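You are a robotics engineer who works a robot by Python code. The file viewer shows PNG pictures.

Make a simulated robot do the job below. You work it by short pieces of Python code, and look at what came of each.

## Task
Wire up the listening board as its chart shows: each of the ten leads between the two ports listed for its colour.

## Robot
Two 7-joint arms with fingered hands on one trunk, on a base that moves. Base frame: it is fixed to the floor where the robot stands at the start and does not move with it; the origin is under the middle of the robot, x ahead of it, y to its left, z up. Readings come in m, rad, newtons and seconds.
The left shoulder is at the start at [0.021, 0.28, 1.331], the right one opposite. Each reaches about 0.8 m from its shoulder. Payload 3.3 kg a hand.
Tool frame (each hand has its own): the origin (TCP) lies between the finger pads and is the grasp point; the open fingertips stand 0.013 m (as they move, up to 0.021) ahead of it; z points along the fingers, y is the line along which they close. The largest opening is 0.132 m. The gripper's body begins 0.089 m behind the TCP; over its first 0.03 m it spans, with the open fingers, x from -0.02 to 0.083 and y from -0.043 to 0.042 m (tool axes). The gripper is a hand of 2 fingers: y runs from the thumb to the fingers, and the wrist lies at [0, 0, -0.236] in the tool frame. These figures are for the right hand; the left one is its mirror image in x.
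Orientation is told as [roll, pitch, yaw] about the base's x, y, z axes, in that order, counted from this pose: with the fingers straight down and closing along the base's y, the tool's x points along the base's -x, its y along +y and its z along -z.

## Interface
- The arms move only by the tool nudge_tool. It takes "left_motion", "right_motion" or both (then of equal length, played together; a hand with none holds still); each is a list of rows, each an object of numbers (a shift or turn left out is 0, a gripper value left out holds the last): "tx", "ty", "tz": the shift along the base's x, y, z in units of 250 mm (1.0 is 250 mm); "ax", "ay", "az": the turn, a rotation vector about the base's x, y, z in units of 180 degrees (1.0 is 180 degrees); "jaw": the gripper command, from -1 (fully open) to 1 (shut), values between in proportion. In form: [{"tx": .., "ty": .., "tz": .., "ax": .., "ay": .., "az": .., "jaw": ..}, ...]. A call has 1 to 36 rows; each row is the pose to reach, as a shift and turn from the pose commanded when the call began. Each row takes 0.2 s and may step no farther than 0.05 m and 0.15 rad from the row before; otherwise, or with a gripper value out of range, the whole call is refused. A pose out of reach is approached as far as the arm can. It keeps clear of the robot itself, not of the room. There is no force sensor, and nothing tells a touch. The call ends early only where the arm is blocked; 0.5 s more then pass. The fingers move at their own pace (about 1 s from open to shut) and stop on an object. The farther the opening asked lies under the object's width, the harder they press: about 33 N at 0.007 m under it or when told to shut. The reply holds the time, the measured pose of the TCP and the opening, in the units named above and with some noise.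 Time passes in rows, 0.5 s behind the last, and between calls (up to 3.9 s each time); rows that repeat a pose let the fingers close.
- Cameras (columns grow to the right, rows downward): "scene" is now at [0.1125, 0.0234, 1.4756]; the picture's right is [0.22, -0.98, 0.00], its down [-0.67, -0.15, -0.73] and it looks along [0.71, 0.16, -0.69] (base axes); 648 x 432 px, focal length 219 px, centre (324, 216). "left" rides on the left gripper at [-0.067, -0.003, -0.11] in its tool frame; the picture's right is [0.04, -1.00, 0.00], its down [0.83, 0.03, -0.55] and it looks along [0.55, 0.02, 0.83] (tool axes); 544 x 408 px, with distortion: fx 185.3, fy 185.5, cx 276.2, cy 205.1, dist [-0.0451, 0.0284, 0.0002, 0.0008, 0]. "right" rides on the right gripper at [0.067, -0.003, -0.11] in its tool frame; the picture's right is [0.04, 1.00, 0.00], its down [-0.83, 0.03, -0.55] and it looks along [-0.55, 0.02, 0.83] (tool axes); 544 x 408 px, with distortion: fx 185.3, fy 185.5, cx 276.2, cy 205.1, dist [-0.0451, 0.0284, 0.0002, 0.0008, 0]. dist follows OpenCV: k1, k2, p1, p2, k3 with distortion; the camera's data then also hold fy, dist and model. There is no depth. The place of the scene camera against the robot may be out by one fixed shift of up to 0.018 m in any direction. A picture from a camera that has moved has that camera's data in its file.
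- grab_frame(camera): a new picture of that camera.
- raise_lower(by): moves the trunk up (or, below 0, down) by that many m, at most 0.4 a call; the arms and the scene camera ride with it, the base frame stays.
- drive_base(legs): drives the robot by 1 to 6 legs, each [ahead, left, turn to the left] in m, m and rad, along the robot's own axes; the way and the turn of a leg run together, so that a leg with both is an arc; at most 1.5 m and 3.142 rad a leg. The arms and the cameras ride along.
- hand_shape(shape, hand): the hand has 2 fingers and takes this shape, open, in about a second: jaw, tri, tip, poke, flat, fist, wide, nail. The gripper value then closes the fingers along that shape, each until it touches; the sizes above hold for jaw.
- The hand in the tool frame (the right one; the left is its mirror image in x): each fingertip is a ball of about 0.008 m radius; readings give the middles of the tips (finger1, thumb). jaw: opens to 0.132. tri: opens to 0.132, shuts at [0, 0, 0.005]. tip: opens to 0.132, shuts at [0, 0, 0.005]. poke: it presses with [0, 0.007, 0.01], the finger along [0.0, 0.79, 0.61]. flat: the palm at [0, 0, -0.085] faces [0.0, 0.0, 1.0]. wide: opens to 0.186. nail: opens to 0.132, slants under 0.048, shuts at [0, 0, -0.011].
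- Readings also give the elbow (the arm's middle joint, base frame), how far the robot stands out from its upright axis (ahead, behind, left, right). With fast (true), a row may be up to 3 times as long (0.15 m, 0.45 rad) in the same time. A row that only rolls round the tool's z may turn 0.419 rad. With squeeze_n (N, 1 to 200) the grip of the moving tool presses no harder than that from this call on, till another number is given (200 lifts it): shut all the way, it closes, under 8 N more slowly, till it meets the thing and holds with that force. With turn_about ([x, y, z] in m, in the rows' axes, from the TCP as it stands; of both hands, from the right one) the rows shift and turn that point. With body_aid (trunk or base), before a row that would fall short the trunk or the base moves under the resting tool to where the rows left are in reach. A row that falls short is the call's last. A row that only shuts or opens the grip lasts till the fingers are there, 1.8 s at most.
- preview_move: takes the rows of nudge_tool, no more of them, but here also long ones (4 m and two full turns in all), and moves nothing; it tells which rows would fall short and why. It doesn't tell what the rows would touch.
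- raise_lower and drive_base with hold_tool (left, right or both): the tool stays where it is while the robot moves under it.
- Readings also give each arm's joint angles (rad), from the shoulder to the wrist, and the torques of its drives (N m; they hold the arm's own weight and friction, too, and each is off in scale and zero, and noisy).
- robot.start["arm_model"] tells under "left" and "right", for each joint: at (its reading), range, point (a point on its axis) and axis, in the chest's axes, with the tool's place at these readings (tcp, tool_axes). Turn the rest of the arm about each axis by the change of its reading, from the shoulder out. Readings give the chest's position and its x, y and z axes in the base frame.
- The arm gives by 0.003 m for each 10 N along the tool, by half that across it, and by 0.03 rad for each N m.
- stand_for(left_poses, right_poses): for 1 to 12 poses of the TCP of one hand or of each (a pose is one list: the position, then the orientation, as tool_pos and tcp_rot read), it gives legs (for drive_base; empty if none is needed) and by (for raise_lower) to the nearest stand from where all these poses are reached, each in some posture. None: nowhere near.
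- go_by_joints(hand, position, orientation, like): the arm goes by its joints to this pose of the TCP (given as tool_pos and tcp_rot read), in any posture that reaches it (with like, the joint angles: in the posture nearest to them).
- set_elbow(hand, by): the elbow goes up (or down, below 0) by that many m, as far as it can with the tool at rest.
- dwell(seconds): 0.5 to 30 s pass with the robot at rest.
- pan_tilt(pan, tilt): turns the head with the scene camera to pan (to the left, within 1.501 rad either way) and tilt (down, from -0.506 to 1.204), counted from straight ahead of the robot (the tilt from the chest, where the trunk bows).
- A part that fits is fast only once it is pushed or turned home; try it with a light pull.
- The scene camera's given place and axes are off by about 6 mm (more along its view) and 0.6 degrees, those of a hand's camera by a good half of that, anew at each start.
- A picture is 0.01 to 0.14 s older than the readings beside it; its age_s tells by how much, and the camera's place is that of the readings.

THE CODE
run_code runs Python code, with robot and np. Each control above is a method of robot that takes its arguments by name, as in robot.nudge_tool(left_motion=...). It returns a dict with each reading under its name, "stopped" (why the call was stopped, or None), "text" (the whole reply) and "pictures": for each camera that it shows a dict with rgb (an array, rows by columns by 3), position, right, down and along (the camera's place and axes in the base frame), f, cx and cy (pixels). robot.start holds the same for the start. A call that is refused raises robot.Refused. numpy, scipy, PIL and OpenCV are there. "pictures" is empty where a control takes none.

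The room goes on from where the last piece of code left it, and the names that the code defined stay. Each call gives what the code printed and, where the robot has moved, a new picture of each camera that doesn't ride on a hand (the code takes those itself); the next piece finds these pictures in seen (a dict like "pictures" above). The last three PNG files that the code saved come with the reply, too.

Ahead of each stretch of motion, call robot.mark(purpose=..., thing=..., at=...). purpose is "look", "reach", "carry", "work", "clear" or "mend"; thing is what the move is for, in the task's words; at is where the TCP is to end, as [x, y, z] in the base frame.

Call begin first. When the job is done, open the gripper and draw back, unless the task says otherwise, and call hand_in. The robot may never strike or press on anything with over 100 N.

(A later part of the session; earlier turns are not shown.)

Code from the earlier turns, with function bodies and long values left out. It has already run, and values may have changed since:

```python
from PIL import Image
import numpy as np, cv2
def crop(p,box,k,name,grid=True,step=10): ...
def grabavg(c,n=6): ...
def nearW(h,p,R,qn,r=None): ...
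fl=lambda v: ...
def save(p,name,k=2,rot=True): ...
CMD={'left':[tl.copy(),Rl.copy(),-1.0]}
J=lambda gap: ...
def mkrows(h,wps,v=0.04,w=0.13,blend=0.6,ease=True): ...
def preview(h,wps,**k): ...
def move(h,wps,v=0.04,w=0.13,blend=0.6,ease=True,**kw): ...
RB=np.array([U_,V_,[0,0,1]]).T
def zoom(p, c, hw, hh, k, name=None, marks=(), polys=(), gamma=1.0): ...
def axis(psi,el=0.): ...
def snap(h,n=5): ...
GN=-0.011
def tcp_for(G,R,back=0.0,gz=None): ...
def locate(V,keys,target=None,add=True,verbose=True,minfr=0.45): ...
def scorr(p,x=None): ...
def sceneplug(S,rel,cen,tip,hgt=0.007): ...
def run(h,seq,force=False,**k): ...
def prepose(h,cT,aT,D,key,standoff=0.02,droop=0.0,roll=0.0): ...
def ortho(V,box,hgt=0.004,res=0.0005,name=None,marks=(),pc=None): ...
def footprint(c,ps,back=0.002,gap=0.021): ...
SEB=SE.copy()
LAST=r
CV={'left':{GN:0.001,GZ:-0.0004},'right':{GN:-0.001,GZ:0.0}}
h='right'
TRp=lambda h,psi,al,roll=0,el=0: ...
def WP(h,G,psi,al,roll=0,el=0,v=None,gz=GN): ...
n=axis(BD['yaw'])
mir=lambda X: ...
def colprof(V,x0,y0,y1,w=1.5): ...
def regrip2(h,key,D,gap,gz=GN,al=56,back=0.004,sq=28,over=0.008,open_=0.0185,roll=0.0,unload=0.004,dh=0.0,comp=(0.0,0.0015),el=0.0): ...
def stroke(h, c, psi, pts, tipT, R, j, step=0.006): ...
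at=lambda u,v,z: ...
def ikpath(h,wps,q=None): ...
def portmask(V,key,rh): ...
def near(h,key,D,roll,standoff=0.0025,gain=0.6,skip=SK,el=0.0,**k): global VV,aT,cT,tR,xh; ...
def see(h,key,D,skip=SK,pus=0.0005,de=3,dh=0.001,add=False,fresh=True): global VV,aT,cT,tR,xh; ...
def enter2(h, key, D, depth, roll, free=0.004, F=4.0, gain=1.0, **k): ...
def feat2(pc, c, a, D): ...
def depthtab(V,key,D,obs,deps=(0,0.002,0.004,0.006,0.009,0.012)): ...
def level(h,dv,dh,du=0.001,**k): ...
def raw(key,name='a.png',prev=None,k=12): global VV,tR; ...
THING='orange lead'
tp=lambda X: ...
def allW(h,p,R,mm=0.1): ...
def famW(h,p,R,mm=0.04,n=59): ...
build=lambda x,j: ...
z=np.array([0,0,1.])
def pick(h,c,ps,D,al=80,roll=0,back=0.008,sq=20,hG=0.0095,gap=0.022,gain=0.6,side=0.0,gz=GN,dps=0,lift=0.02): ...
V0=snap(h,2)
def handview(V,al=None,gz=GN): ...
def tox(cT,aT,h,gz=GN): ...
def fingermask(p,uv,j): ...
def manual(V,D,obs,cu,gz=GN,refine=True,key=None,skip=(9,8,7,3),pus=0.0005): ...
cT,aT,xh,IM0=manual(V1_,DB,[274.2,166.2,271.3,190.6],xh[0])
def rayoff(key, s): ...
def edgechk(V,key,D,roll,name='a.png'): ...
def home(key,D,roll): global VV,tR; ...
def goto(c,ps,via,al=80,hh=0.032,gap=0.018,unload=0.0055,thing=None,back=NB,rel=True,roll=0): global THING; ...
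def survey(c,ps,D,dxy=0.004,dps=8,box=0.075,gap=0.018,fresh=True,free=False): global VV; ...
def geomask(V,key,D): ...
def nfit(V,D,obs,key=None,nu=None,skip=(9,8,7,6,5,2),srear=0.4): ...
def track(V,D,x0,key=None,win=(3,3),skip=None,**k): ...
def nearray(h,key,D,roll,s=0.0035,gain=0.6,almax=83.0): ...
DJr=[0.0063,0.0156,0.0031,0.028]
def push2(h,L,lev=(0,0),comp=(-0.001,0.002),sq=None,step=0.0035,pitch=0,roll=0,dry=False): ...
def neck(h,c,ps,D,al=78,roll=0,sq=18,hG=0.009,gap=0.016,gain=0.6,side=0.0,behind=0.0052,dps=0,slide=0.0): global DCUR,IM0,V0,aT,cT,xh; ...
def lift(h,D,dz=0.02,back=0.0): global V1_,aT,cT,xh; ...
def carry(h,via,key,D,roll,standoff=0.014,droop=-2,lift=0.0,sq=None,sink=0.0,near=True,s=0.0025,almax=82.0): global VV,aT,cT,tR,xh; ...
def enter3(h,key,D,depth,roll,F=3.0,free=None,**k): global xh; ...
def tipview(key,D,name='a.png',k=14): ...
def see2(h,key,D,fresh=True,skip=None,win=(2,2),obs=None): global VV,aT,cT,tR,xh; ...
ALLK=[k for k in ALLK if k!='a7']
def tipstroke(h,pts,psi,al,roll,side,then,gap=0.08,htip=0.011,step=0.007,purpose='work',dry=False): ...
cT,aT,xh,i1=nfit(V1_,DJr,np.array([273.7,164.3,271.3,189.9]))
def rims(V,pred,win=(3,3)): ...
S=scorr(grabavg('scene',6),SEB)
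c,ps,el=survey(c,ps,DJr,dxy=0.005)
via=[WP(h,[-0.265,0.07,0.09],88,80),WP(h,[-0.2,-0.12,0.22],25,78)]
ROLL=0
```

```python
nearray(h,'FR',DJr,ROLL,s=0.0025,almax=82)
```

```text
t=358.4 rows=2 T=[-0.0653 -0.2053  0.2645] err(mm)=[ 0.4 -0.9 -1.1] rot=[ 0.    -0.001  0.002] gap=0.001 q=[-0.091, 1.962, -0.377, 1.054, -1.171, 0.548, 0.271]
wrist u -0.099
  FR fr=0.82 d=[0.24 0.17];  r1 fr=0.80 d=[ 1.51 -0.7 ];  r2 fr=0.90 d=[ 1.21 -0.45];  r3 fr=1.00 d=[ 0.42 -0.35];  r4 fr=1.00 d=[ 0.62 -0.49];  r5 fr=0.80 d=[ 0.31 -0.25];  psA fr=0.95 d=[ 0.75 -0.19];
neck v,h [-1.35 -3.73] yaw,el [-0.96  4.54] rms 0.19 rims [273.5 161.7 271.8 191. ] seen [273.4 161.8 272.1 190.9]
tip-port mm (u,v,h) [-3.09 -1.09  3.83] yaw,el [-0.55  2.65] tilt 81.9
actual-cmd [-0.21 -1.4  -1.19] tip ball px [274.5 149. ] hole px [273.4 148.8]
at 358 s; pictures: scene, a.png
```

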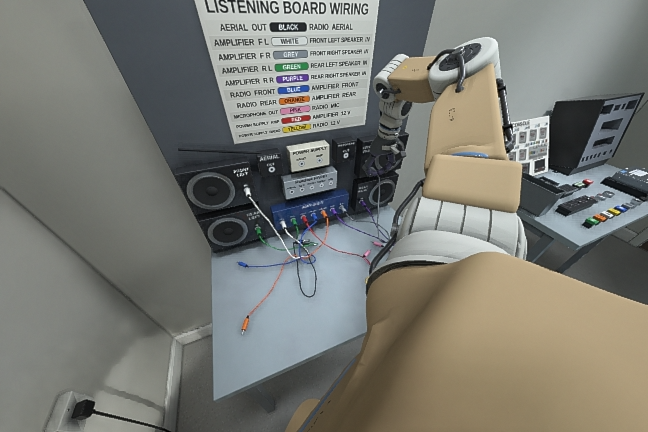

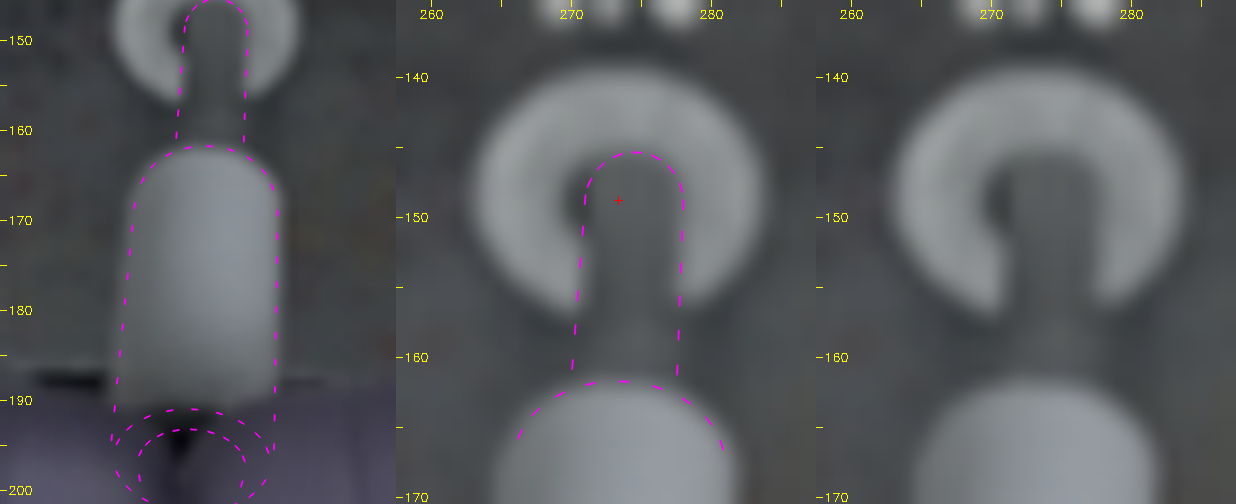

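```python
r=enter3(h,'FR',DJr,0.012,ROLL);see2(h,'FR',DJr,win=(3,3))
```

```text
t=360.1 rows=7 T=[-0.0527 -0.2036  0.2645] err(mm)=[-2.   0.2 -0.8] rot=[-0.    -0.    -0.002] gap=0.001 q=[-0.281, 1.986, -0.297, 0.963, -1.108, 0.644, 0.286]
[7.85, 22.67, 4.12, -2.54, 1.0, -0.16, -0.15]
  FR fr=0.75 d=[0.86 0.19];  r1 fr=0.75 d=[ 2.76 -0.59];  r2 fr=0.90 d=[ 2.49 -0.65];  r3 fr=1.00 d=[ 1.54 -0.38];  r4 fr=1.00 d=[ 1.74 -0.64];  r5 fr=1.00 d=[ 1.37 -0.44];
neck v,h [-1.57 -4.13] yaw,el [-0.82  0.95] rms 0.15 rims [273.6 163.9 272.1 191. ] seen [273.  164.1 271.8 191. ]
tip-port mm (u,v,h) [10.45  0.4  -0.37] yaw,el [-0.52 -1.07] tilt 82.0
actual-cmd [-1.75 -0.34 -0.88] tip ball px [274.5 152.8] hole px [274.6 157.3]
at 360 s; pictures: scene, a.png
```

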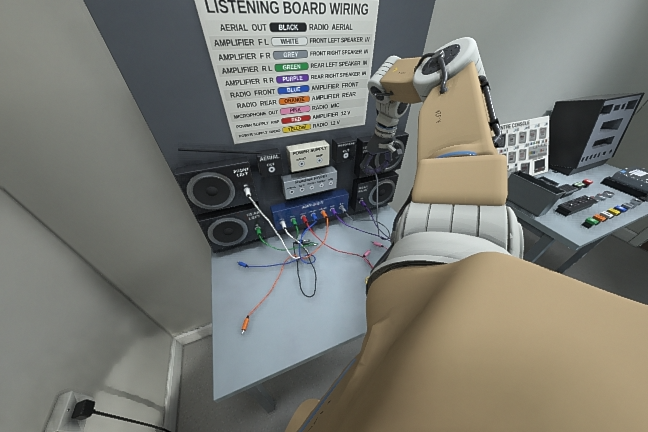

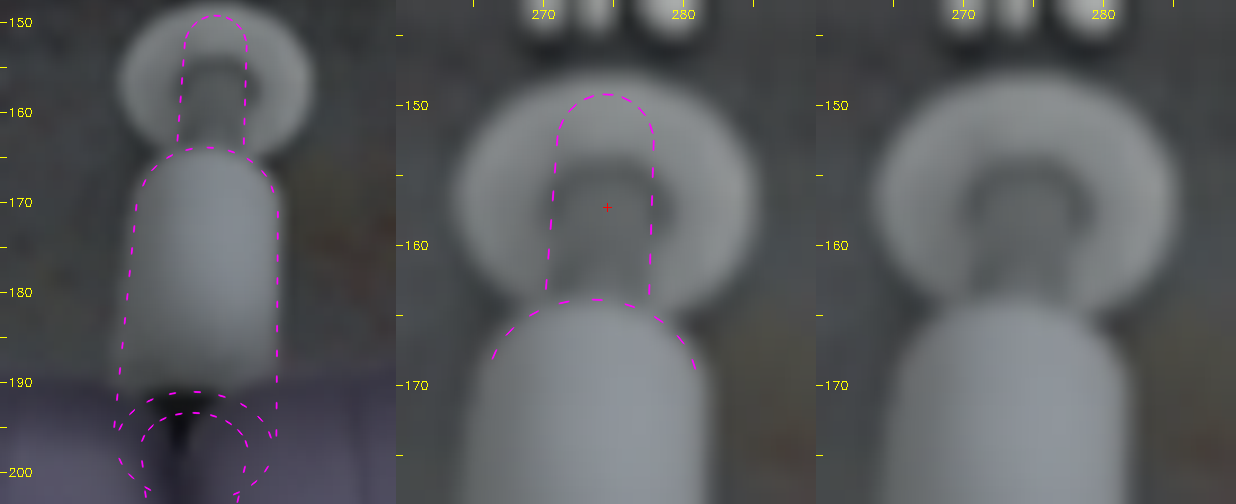

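```python
r=push2(h,0.0228,lev=(0,0),comp=(0.0,0.002),sq=24,pitch=8,roll=ROLL)
if r is not None: home('FR',DJr,ROLL)
```

```text
t=362.0 rows=7 T=[-0.0319 -0.2045  0.2643] err(mm)=[-5.  -1.  -3.1] rot=[0.005 0.007 0.   ] gap=0.0 q=[-0.03, 1.911, -0.354, 1.051, -1.096, 0.433, 0.29]
[10.32, 28.04, 8.11, -3.04, 3.21, -0.84, -0.17]
  FR fr=0.65 d=[ 0.42 -0.09];  r2 fr=0.97 d=[ 1.55 -0.66];  r3 fr=1.00 d=[ 0.66 -0.52];  r4 fr=1.00 d=[ 0.83 -0.57];  r5 fr=1.00 d=[ 0.65 -0.47];  mic fr=0.47 d=[-2.17 -0.76];
actual-cmd [-5.34 -1.64 -3.68]
home pred [272.46 169.04 271.37 192.79] seen [169.3 192.1] gap mm by front, rear rim [ 0.5 -0.8]
at 362 s; pictures: scene, a.png
```

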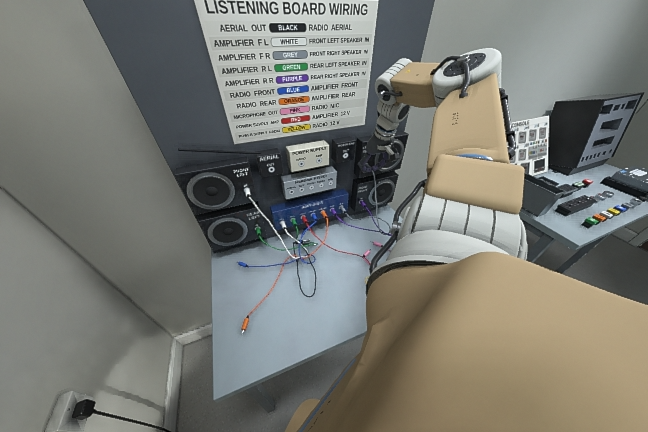

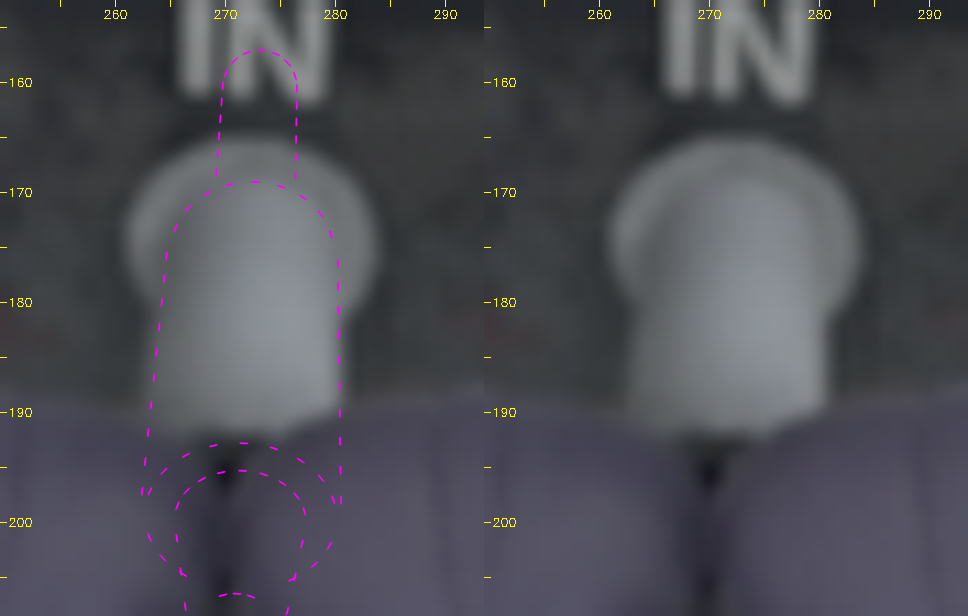

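```python
ALLK.remove('FR');ALLK.remove('FL')
VV=snap(h,10);tR=locate(VV,ALLK,None,add=False)
ortho(VV,(-0.25,0.02,-0.08,0.25),hgt=0.005,res=0.0003,name='a.png')
S=scorr(grabavg('scene',10),SEB)
ortho(None,(-0.25,0.02,-0.08,0.25),hgt=0.005,res=0.0003,name='b.png',pc=S)
save(VV,'c.png',2)
```

```text
r2 fr=0.97 d=[ 1.58 -0.68];  r3 fr=1.00 d=[ 0.68 -0.52];  r4 fr=1.00 d=[ 0.81 -0.55];  r5 fr=1.00 d=[ 0.67 -0.47];  mic fr=0.45 d=[-2.17 -0.75];
at 362 s; pictures: a.png, b.png, c.png
```

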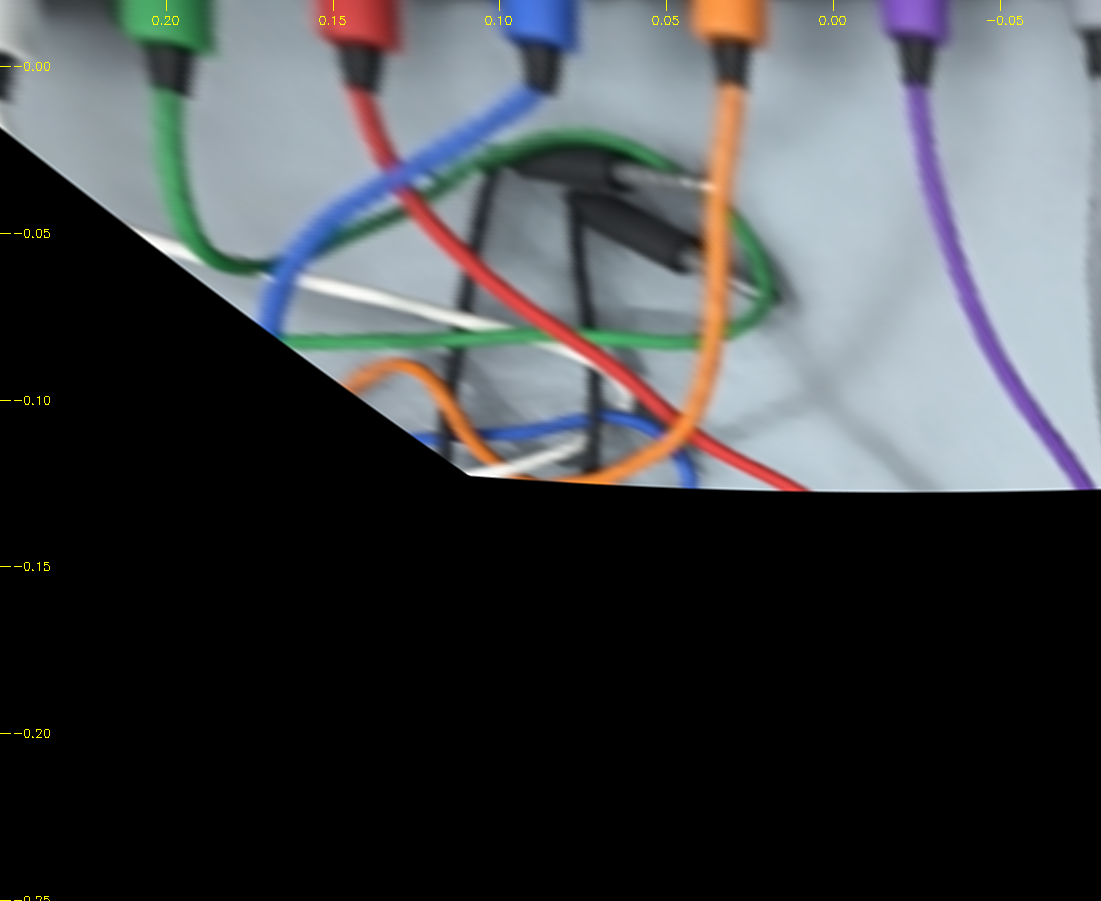

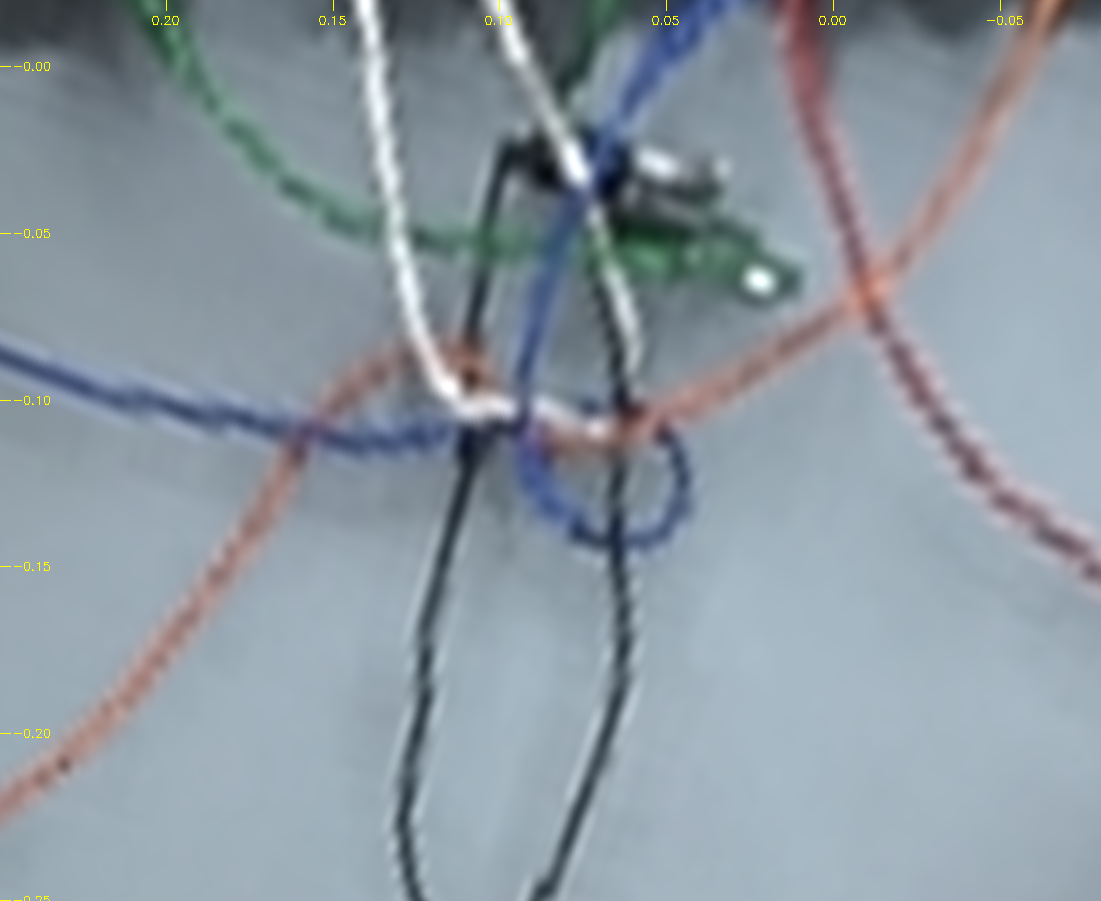

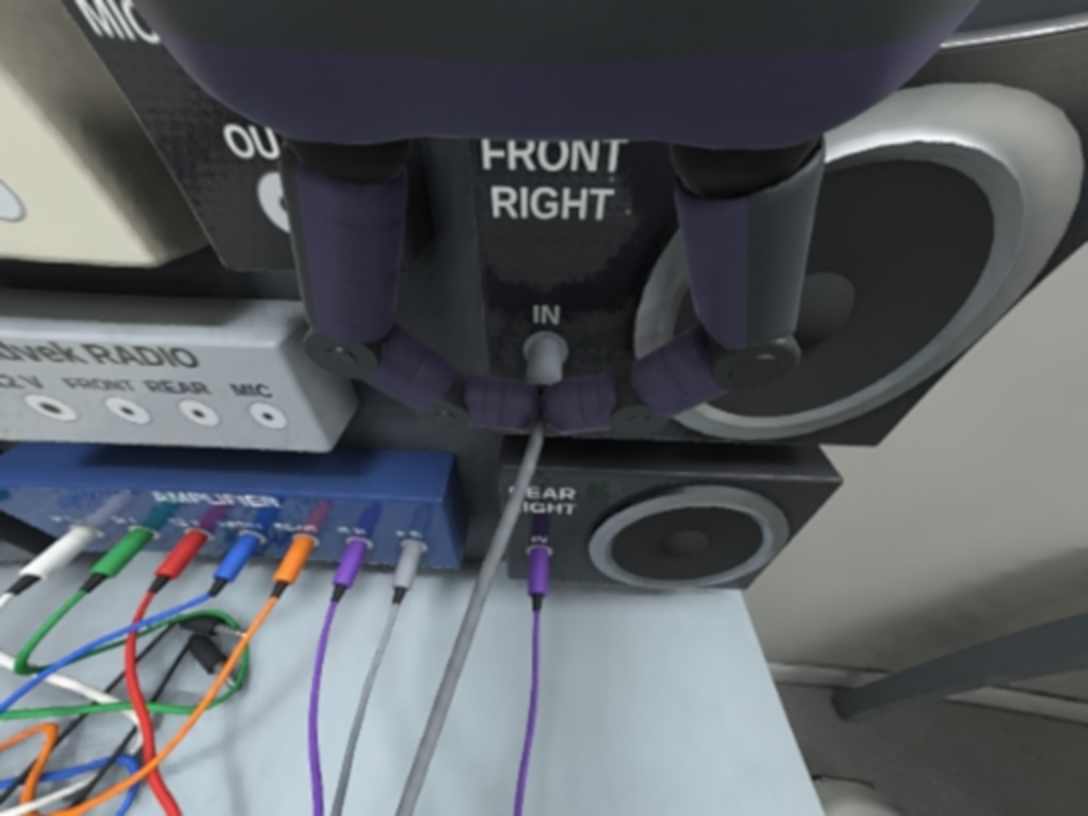

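```python
ortho(None,(-0.42,-0.08,0.0,0.38),hgt=0.003,res=0.0005,name='a.png',pc=S)
ortho(V0,(-0.30,-0.12,0.03,0.21),hgt=0.003,res=0.0003,name='b.png')
q=np.array([1.0,1.5,-1.5,2.0,-1.0,-0.2,0.5])
for G,ps_ in[((-0.24,0.124,0.008),15),((-0.30,0.16,0.03),50),((-0.36,0.22,0.03),55),((-0.39,0.28,0.02),50),((-0.39,0.33,0.01),45)]:
    for al in(89,80):
        w=WP(h,G,ps_,al);o=nearW(h,w[0],w[1],q);print(G,al,None if o is None else (o[0].round(2),round(o[1],2),o[2].round(2)))
print(LAST['stands out'])
```

```text
(-0.24, 0.124, 0.008) 89 (array([ 1.09,  1.  , -1.65,  1.72, -1.09, -0.35,  1.09]), np.float64(0.38), array([-0.26, -0.06,  0.39]))
(-0.24, 0.124, 0.008) 80 (array([ 0.95,  1.05, -1.54,  1.86, -1.04, -0.6 ,  1.1 ]), np.float64(0.43), array([-0.27, -0.08,  0.38]))
(-0.3, 0.16, 0.03) 89 (array([ 1.26,  0.89, -1.85,  1.95, -1.12, -0.4 ,  0.83]), np.float64(0.35), array([-0.25, -0.02,  0.41]))
(-0.3, 0.16, 0.03) 80 (array([ 1.04,  1.01, -1.65,  2.07, -1.06, -0.63,  0.73]), np.float64(0.41), array([-0.26, -0.06,  0.39]))
(-0.36, 0.22, 0.03) 89 (array([ 1.33,  0.59, -1.96,  1.97, -1.14, -0.42,  1.08]), np.float64(0.33), array([-0.25,  0.07,  0.41]))
(-0.36, 0.22, 0.03) 80 (array([ 1.22,  0.68, -1.89,  2.09, -1.12, -0.68,  1.05]), np.float64(0.35), array([-0.25,  0.04,  0.39]))
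(-0.39, 0.28, 0.02) 89 (array([ 1.32,  0.34, -1.96,  1.8 , -1.15, -0.37,  1.26]), np.float64(0.32), array([-0.27,  0.14,  0.4 ]))
(-0.39, 0.28, 0.02) 80 (array([ 1.26,  0.38, -1.95,  1.93, -1.15, -0.63,  1.32]), np.float64(0.32), array([-0.27,  0.12,  0.38]))
(-0.39, 0.33, 0.01) 89 (array([ 1.29,  0.2 , -1.92,  1.55, -1.15, -0.3 ,  1.26]), np.float64(0.32), array([-0.3 ,  0.17,  0.39]))
(-0.39, 0.33, 0.01) 80 (array([ 1.24,  0.24, -1.91,  1.69, -1.15, -0.56,  1.33]), np.float64(0.32), array([-0.29,  0.16,  0.38]))
[0.325, 0.296, 0.553, 0.822]
at 362 s; pictures: a.png, b.png
```

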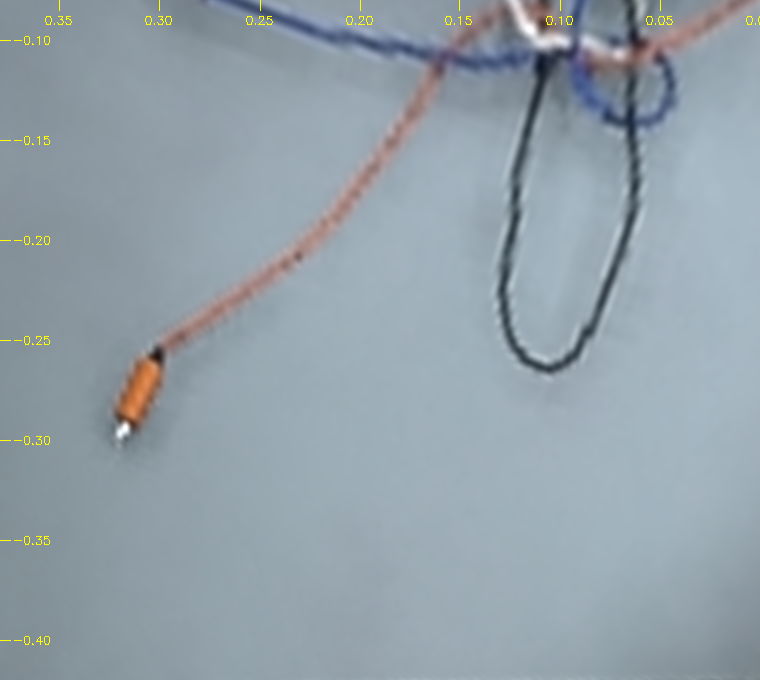

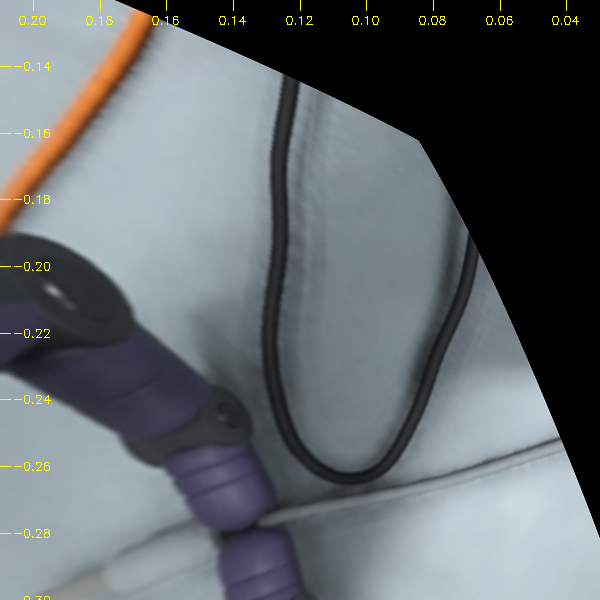

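```python
cb=np.array([-0.232,0.1288,0.003]);psb=6
via=[WP(h,[-0.16,-0.14,0.30],5,80),WP(h,[-0.235,0.06,0.14],6,86)]
r=goto(cb,psb,via,al=88,thing='black lead',back=0.0,gap=0.016)
VV=snap(h)
ortho(VV,(-0.28,0.0,0.0,0.22),hgt=0.003,res=0.0003,name='a.png',marks=[(g,r_) for g,r_ in footprint(cb,psb,0.0,0.016)[:4]]);save(VV,'b.png',2)
```

```text
[-0.158 -0.14   0.289] [ 0.49  2.2  -0.75  1.86 -1.07  0.37  0.68] margin 0.37 elbow [-0.41 -0.2   0.63]
[-0.234  0.06   0.129] [-0.75  2.18  0.11  2.2  -0.72 -0.11  1.49] margin 0.31 elbow [-0.27 -0.07  0.58]
[-0.232  0.13   0.021] [ 0.84  0.99 -1.16  1.73 -1.37 -0.45  1.21] margin 0.1 elbow [-0.27 -0.06  0.37]
right hand would fall short: row 16, 17, 18 (row 16: joint 1, 2 at its end (1 is at the shoulder); short by 0.008 m and 0.0 rad; another posture of the arm reaches the last pose; with body_aid the robot looks for a place from which the rows are in reach)
Traceback (most recent call last):
  File "code207", line 4, in <module>
    r=goto(cb,psb,via,al=88,thing='black lead',back=0.0,gap=0.016)
  File "code164", line 8, in goto
    pv=preview(h,([(CMD[h][0]-0.035*CMD[h][1][:,2]-0.03*n,None,None)] if rel else [])+wps);print(pv['text'].split('\n')[0][:400]);assert 'every row' in pv['text']
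                                                                                                                                         ^^^^^^^^^^^^^^^^^^^^^^^^^
AssertionError
at 362 s; pictures: scene
```

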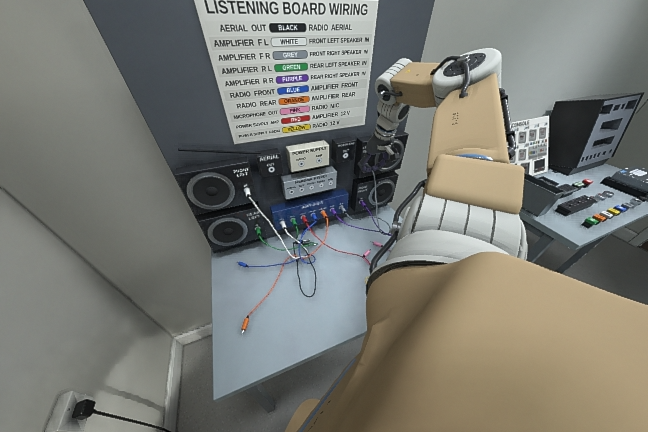

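```python
a=RB.T@axis(np.radians(psb));l=np.array([-a[1],a[0],0]);G=cb-CV[h][GN]*l;G[2]=0.032
w=WP(h,G,psb,88);wg=WP(h,[G[0],G[1],0.008],psb,88)
pull=[WP(h,[-0.30,0.14,0.03],55,85),WP(h,[-0.37,0.19,0.035],55,82),WP(h,[-0.39,0.33,0.015],45,82)]
st=[(CMD[h][0]-0.035*CMD[h][1][:,2]-0.03*n,None,None)]
for via in([WP(h,[-0.2,-0.15,0.22],5,76),WP(h,[-0.26,0.0,0.09],6,80)],
           [WP(h,[-0.2,-0.19,0.20],5,76),WP(h,[-0.27,-0.06,0.09],6,80)],
           [WP(h,[-0.2,-0.19,0.20],5,80,8),WP(h,[-0.26,-0.04,0.09],6,84,8)]):
    ikpath(h,via+[w])
    print(preview(h,st+via+[w])['text'][:300]);print(preview(h,st+via+[w,wg]+pull)['text'][:300])
```

```text
[-0.197 -0.15   0.209] [ 0.63  2.22 -1.19  2.09 -0.73  0.08  0.71] margin 0.34 elbow [-0.43 -0.22  0.62]
[-0.258  0.     0.079] [-0.04  1.58 -0.5   2.27 -1.05 -0.51  1.18] margin 0.25 elbow [-0.32 -0.19  0.47]
[-0.232  0.13   0.021] [ 0.93  1.   -1.3   1.74 -1.31 -0.42  1.23] margin 0.16 elbow [-0.27 -0.06  0.38]
every row is in reach
right fingertips at the last pose, as now bent (base frame): [[0.738, 0.326, 0.771], [0.736, 0.31, 0.772]]
every row is in reach
right fingertips at the last pose, as now bent (base frame): [[0.632, 0.559, 0.754], [0.64, 0.545, 0.755]]
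[-0.197 -0.19   0.189] [ 0.6   2.22 -1.35  1.98 -0.57  0.12  0.59] margin 0.35 elbow [-0.43 -0.22  0.62]
[-0.268 -0.06   0.079] [ 0.57  1.8  -1.36  2.26 -0.69 -0.45  0.92] margin 0.25 elbow [-0.35 -0.21  0.52]
[-0.232  0.13   0.021] [ 1.18  1.01 -1.67  1.77 -1.15 -0.33  1.3 ] margin 0.32 elbow [-0.25 -0.05  0.41]
every row is in reach
right fingertips at the last pose, as now bent (base frame): [[0.738, 0.326, 0.771], [0.736, 0.31, 0.772]]
every row is in reach
right fingertips at the last pose, as now bent (base frame): [[0.632, 0.559, 0.754], [0.64, 0.545, 0.755]]
[-0.198 -0.188  0.189] [ 0.65  2.18 -1.38  1.82 -0.6   0.36  0.53] margin 0.38 elbow [-0.42 -0.23  0.6 ]
[-0.259 -0.038  0.079] [ 0.63  1.8  -1.38  2.15 -0.64 -0.21  0.86] margin 0.36 elbow [-0.35 -0.21  0.52]
[-0.232  0.13   0.021] [ 1.19  1.01 -1.7   1.77 -1.14 -0.33  1.31] margin 0.33 elbow [-0.25 -0.05  0.41]
every row is in reach
right fingertips at the last pose, as now bent (base frame): [[0.738, 0.326, 0.771], [0.736, 0.31, 0.772]]
every row is in reach
right fingertips at the last pose, as now bent (base frame): [[0.632, 0.559, 0.754], [0.64, 0.545, 0.755]]
at 362 s; pictures: scene
```

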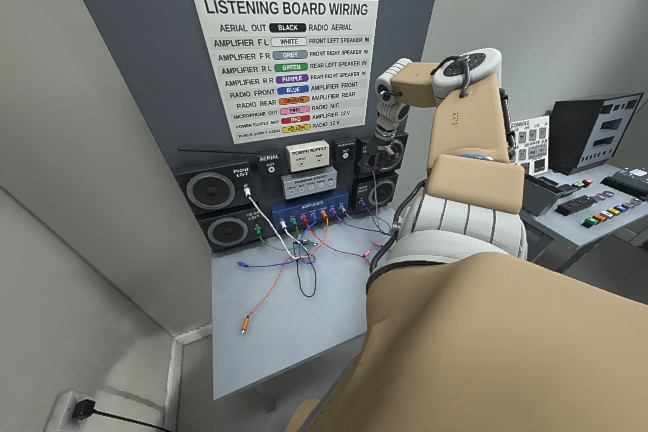

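```python
r=goto(cb,psb,via,al=88,thing='black lead',back=0.0,gap=0.016)
VV=snap(h)
ortho(VV,(-0.28,0.0,0.0,0.22),hgt=0.003,res=0.0003,name='a.png',marks=[(g,r_) for g,r_ in footprint(cb,psb,0.0,0.016)[:4]]);save(VV,'b.png',2)
```

```text
[-0.198 -0.188  0.189] [ 0.65  2.18 -1.38  1.82 -0.6   0.36  0.53] margin 0.38 elbow [-0.42 -0.23  0.6 ]
[-0.259 -0.038  0.079] [ 0.63  1.8  -1.38  2.15 -0.64 -0.21  0.86] margin 0.36 elbow [-0.35 -0.21  0.52]
[-0.232  0.13   0.021] [ 1.19  1.01 -1.7   1.77 -1.14 -0.33  1.31] margin 0.33 elbow [-0.25 -0.05  0.41]
every row is in reach
t=368.3 rows=24 T=[-0.2316  0.1306  0.021 ] err(mm)=[ 0.1  0.8 -0. ] rot=[ 0.001 -0.002  0.004] gap=0.0153 q=[1.091, 1.028, -1.566, 1.782, -1.185, -0.368, 1.281]
at 368 s; pictures: scene, a.png, b.png
```

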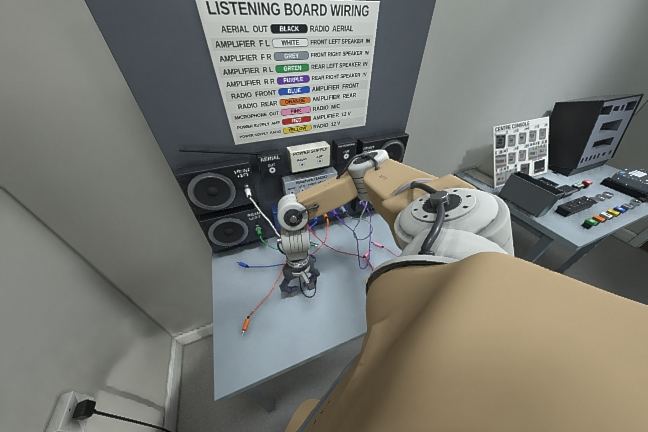

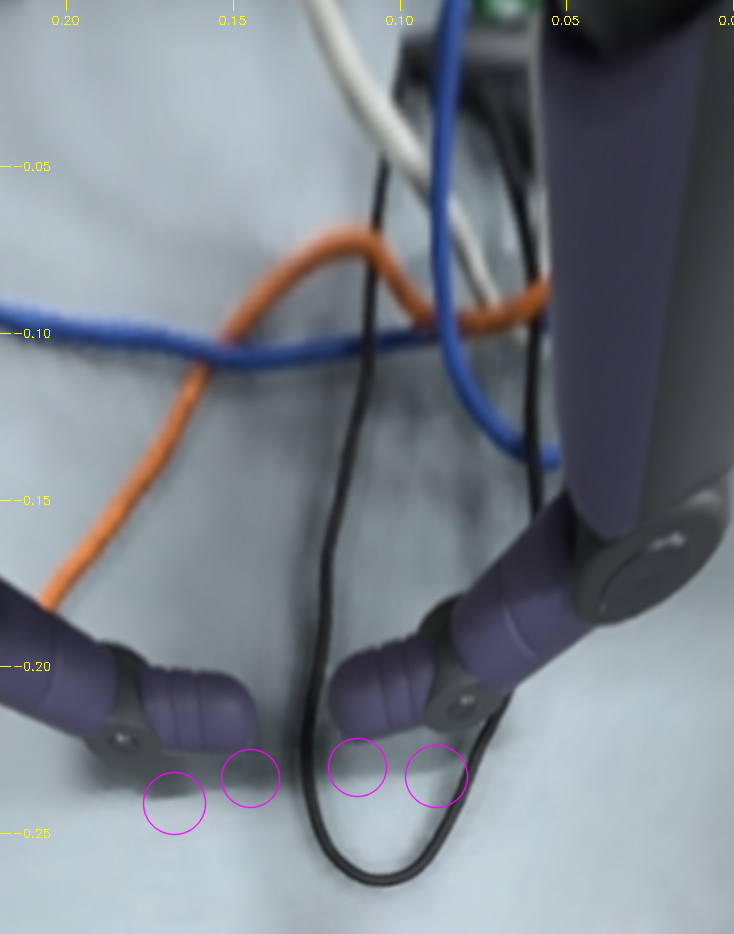

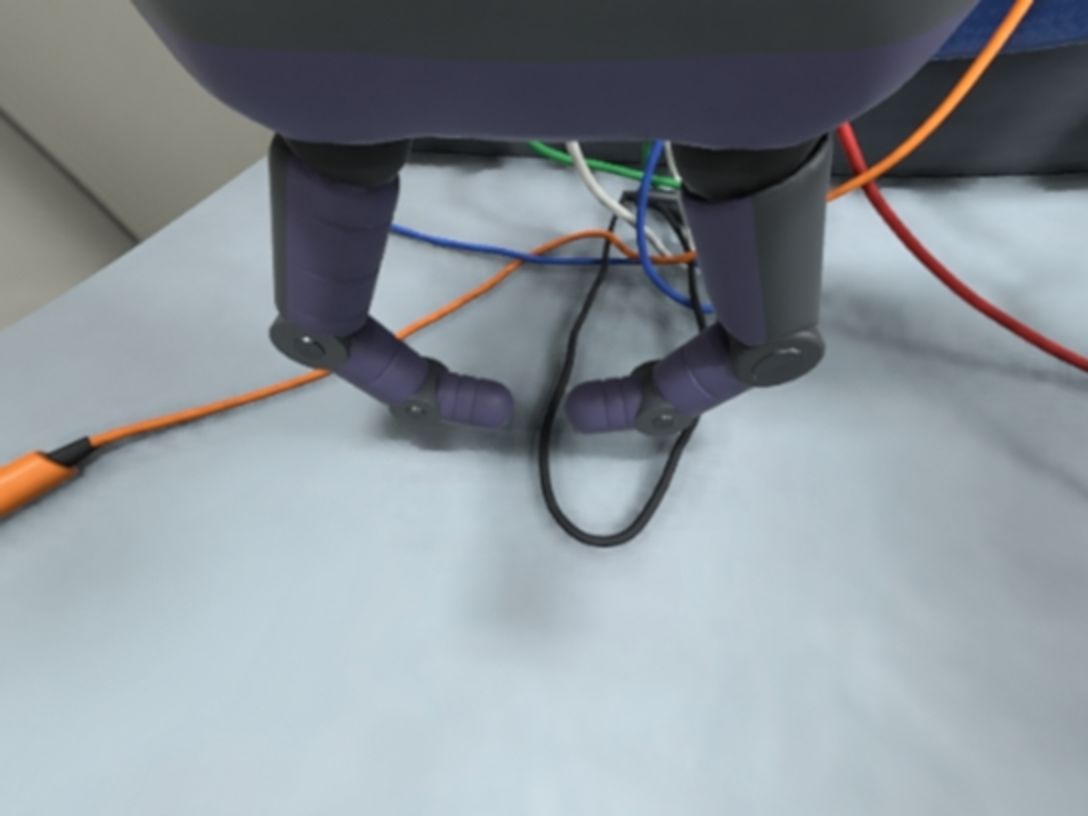

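```python
cb=np.array([-0.232,0.1279,0.003]);R=TRp(h,psb,88);G=cb-CV[h][GN]*l;G[2]=0.0083
err=VV['tool'][0]-CMD[h][0];err[2]=0;pg=tcp_for(G,R,gz=GN)-0.6*err;j=J(0.015)
seq=mkrows(h,[(pg+0.009*z,R,j,0.012)],ease=False)+[(pg+0.003*z,R,j),(pg,R,j),(pg,R,1.0),(pg,R,1.0),(pg+0.004*z,R,1.0),(pg+0.012*z,R,1.0)]
robot.mark(purpose='reach',thing=THING,at=fl(pg))
r=run(h,seq,squeeze_n=12);V0=snap(h,4)
zoom(V0,(275,215),60,60,8,name='a.png',gamma=0.8);
```

```text
t=370.7 rows=8 T=[-0.2322  0.1309  0.011 ] err(mm)=[-0.3  1.8  1.7] rot=[-0.001 -0.002  0.002] gap=0.0 q=[1.063, 1.018, -1.566, 1.749, -1.154, -0.377, 1.251]
at 371 s; pictures: scene, a.png
```

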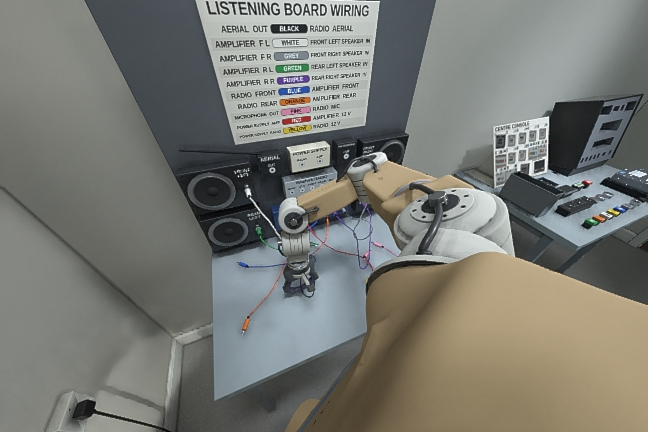

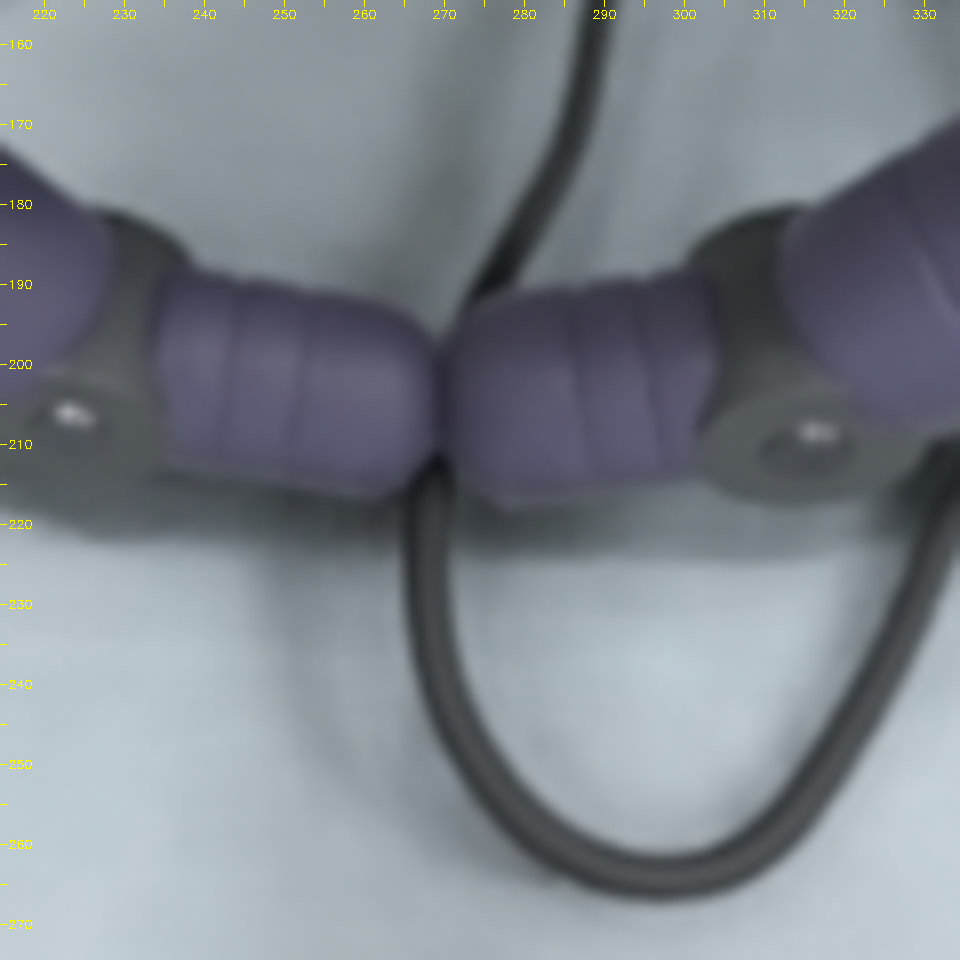

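```python
wps=[WP(h,[-0.275,0.135,0.024],45,86,v=0.016),WP(h,[-0.325,0.152,0.026],60,84,v=0.016)]
robot.mark(purpose='work',thing=THING,at=fl(wps[-1][0]))
r=move(h,wps);print(r[h+'_joint torques'])
S=scorr(grabavg('scene',6),SEB);crop(S,(225,195,380,345),6,'a.png');VV=snap(h);save(VV,'b.png',2)
```

```text
t=373.4 rows=11 T=[-0.3253  0.1536  0.0134] err(mm)=[-0.8  0.6 -1.7] rot=[-0.001  0.007 -0.001] gap=0.0 q=[1.066, 0.986, -1.712, 2.107, -1.096, -0.595, 0.642]
[10.39, 4.33, 3.75, 2.54, 0.14, 0.21, -0.07]
at 374 s; pictures: scene, a.png, b.png
```

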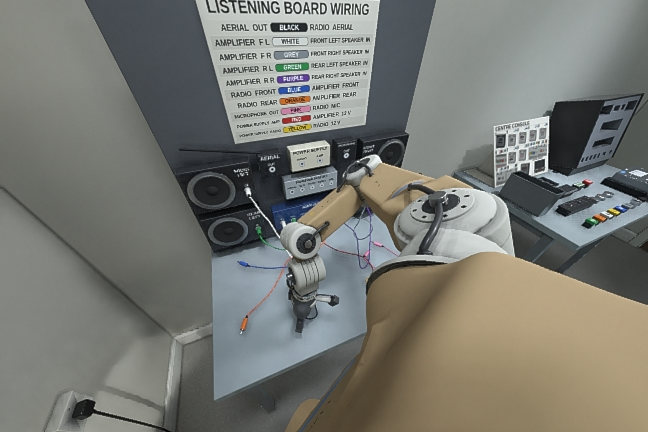

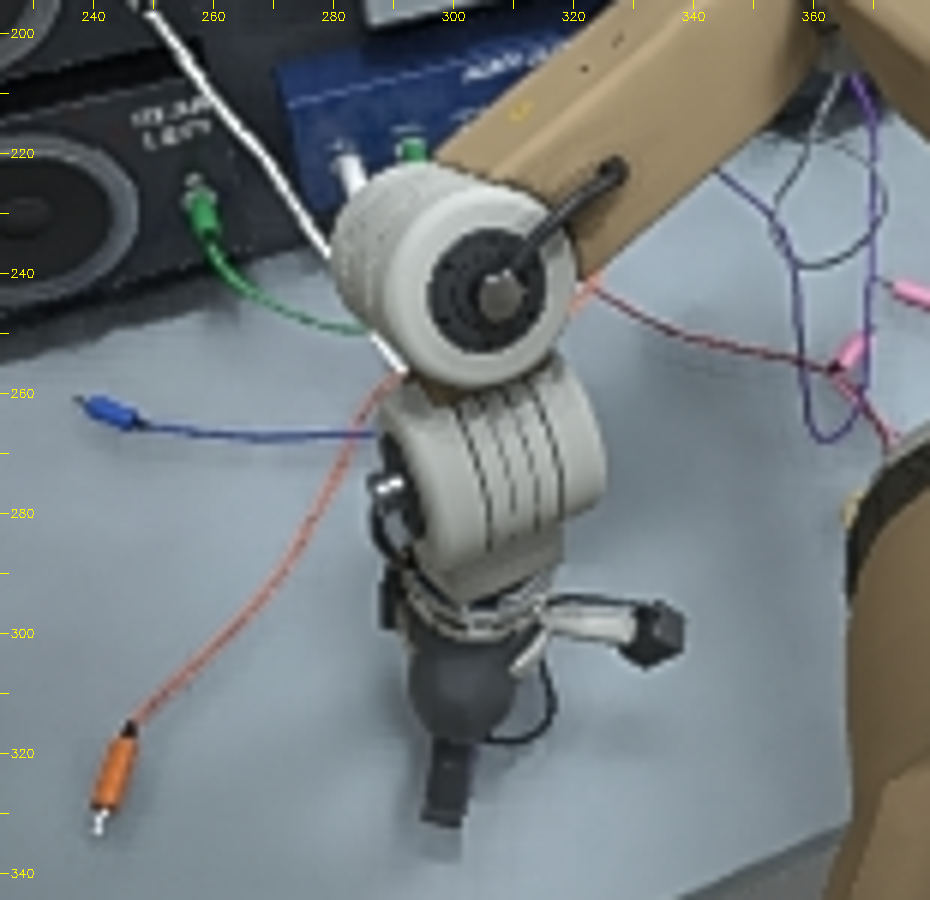

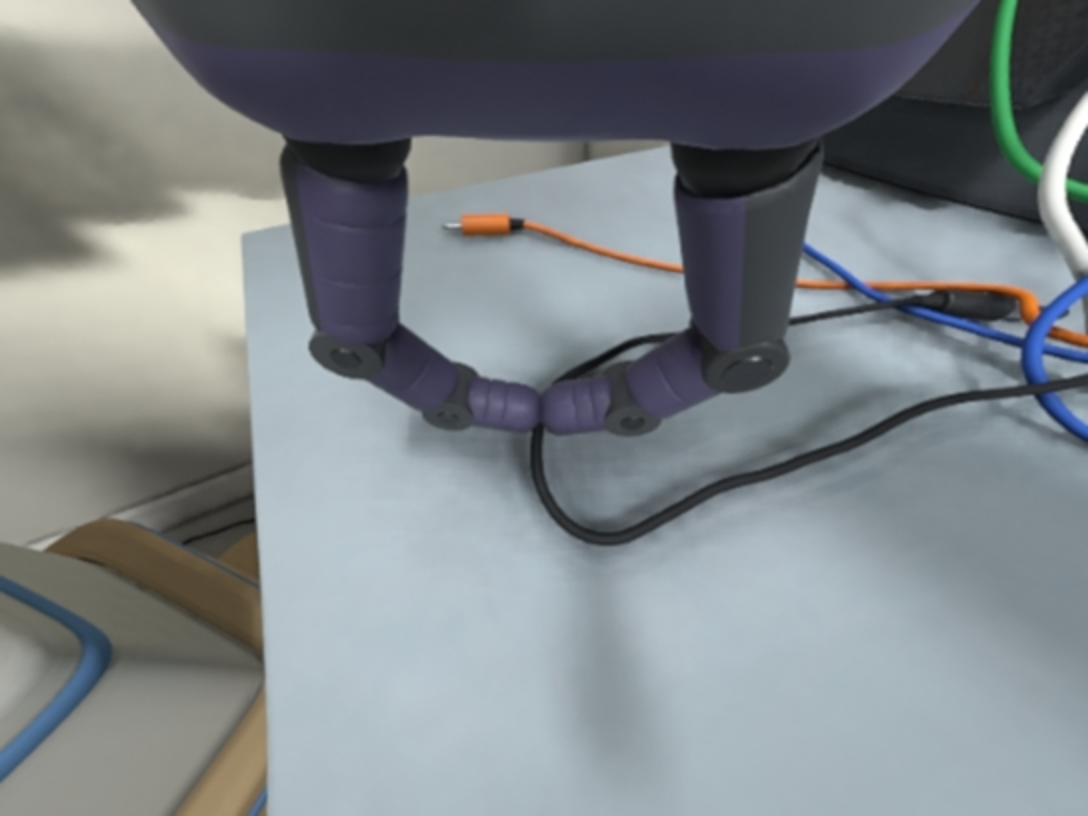

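```python
wps=[WP(h,[-0.345,0.158,0.06],52,82,v=0.016),WP(h,[-0.40,0.18,0.075],42,78,v=0.014)]
ikpath(h,wps);print(preview(h,wps)['text'][:200])
robot.mark(purpose='work',thing=THING,at=fl(wps[-1][0]))
r=move(h,wps);print(r[h+'_joint torques'])
S=scorr(grabavg('scene',6),SEB);crop(S,(225,195,380,345),6,'a.png');VV=snap(h);save(VV,'b.png',2)
```

```text
[-0.344  0.159  0.049] [ 1.34  0.9  -1.98  2.28 -1.11 -0.63  1.07] margin 0.23 elbow [-0.24 -0.02  0.42]
[-0.398  0.182  0.064] [ 1.51  0.42 -2.28  2.45 -1.2  -0.8   1.94] margin 0.06 elbow [-0.25  0.12  0.44]
every row is in reach
right fingertips at the last pose, as now bent (base frame): [[0.585, 0.416, 0.813], [0.592, 0.403, 0.813]]
t=376.0 rows=9 T=[-0.3988  0.1823  0.064 ] err(mm)=[-0.5  0.8 -0.2] rot=[0.001 0.002 0.004] gap=0.0 q=[1.382, 0.487, -2.115, 2.466, -1.389, -0.808, 1.976]
[13.01, 0.56, 3.33, 2.53, 0.03, 0.03, -0.07]
at 377 s; pictures: scene, a.png, b.png
```

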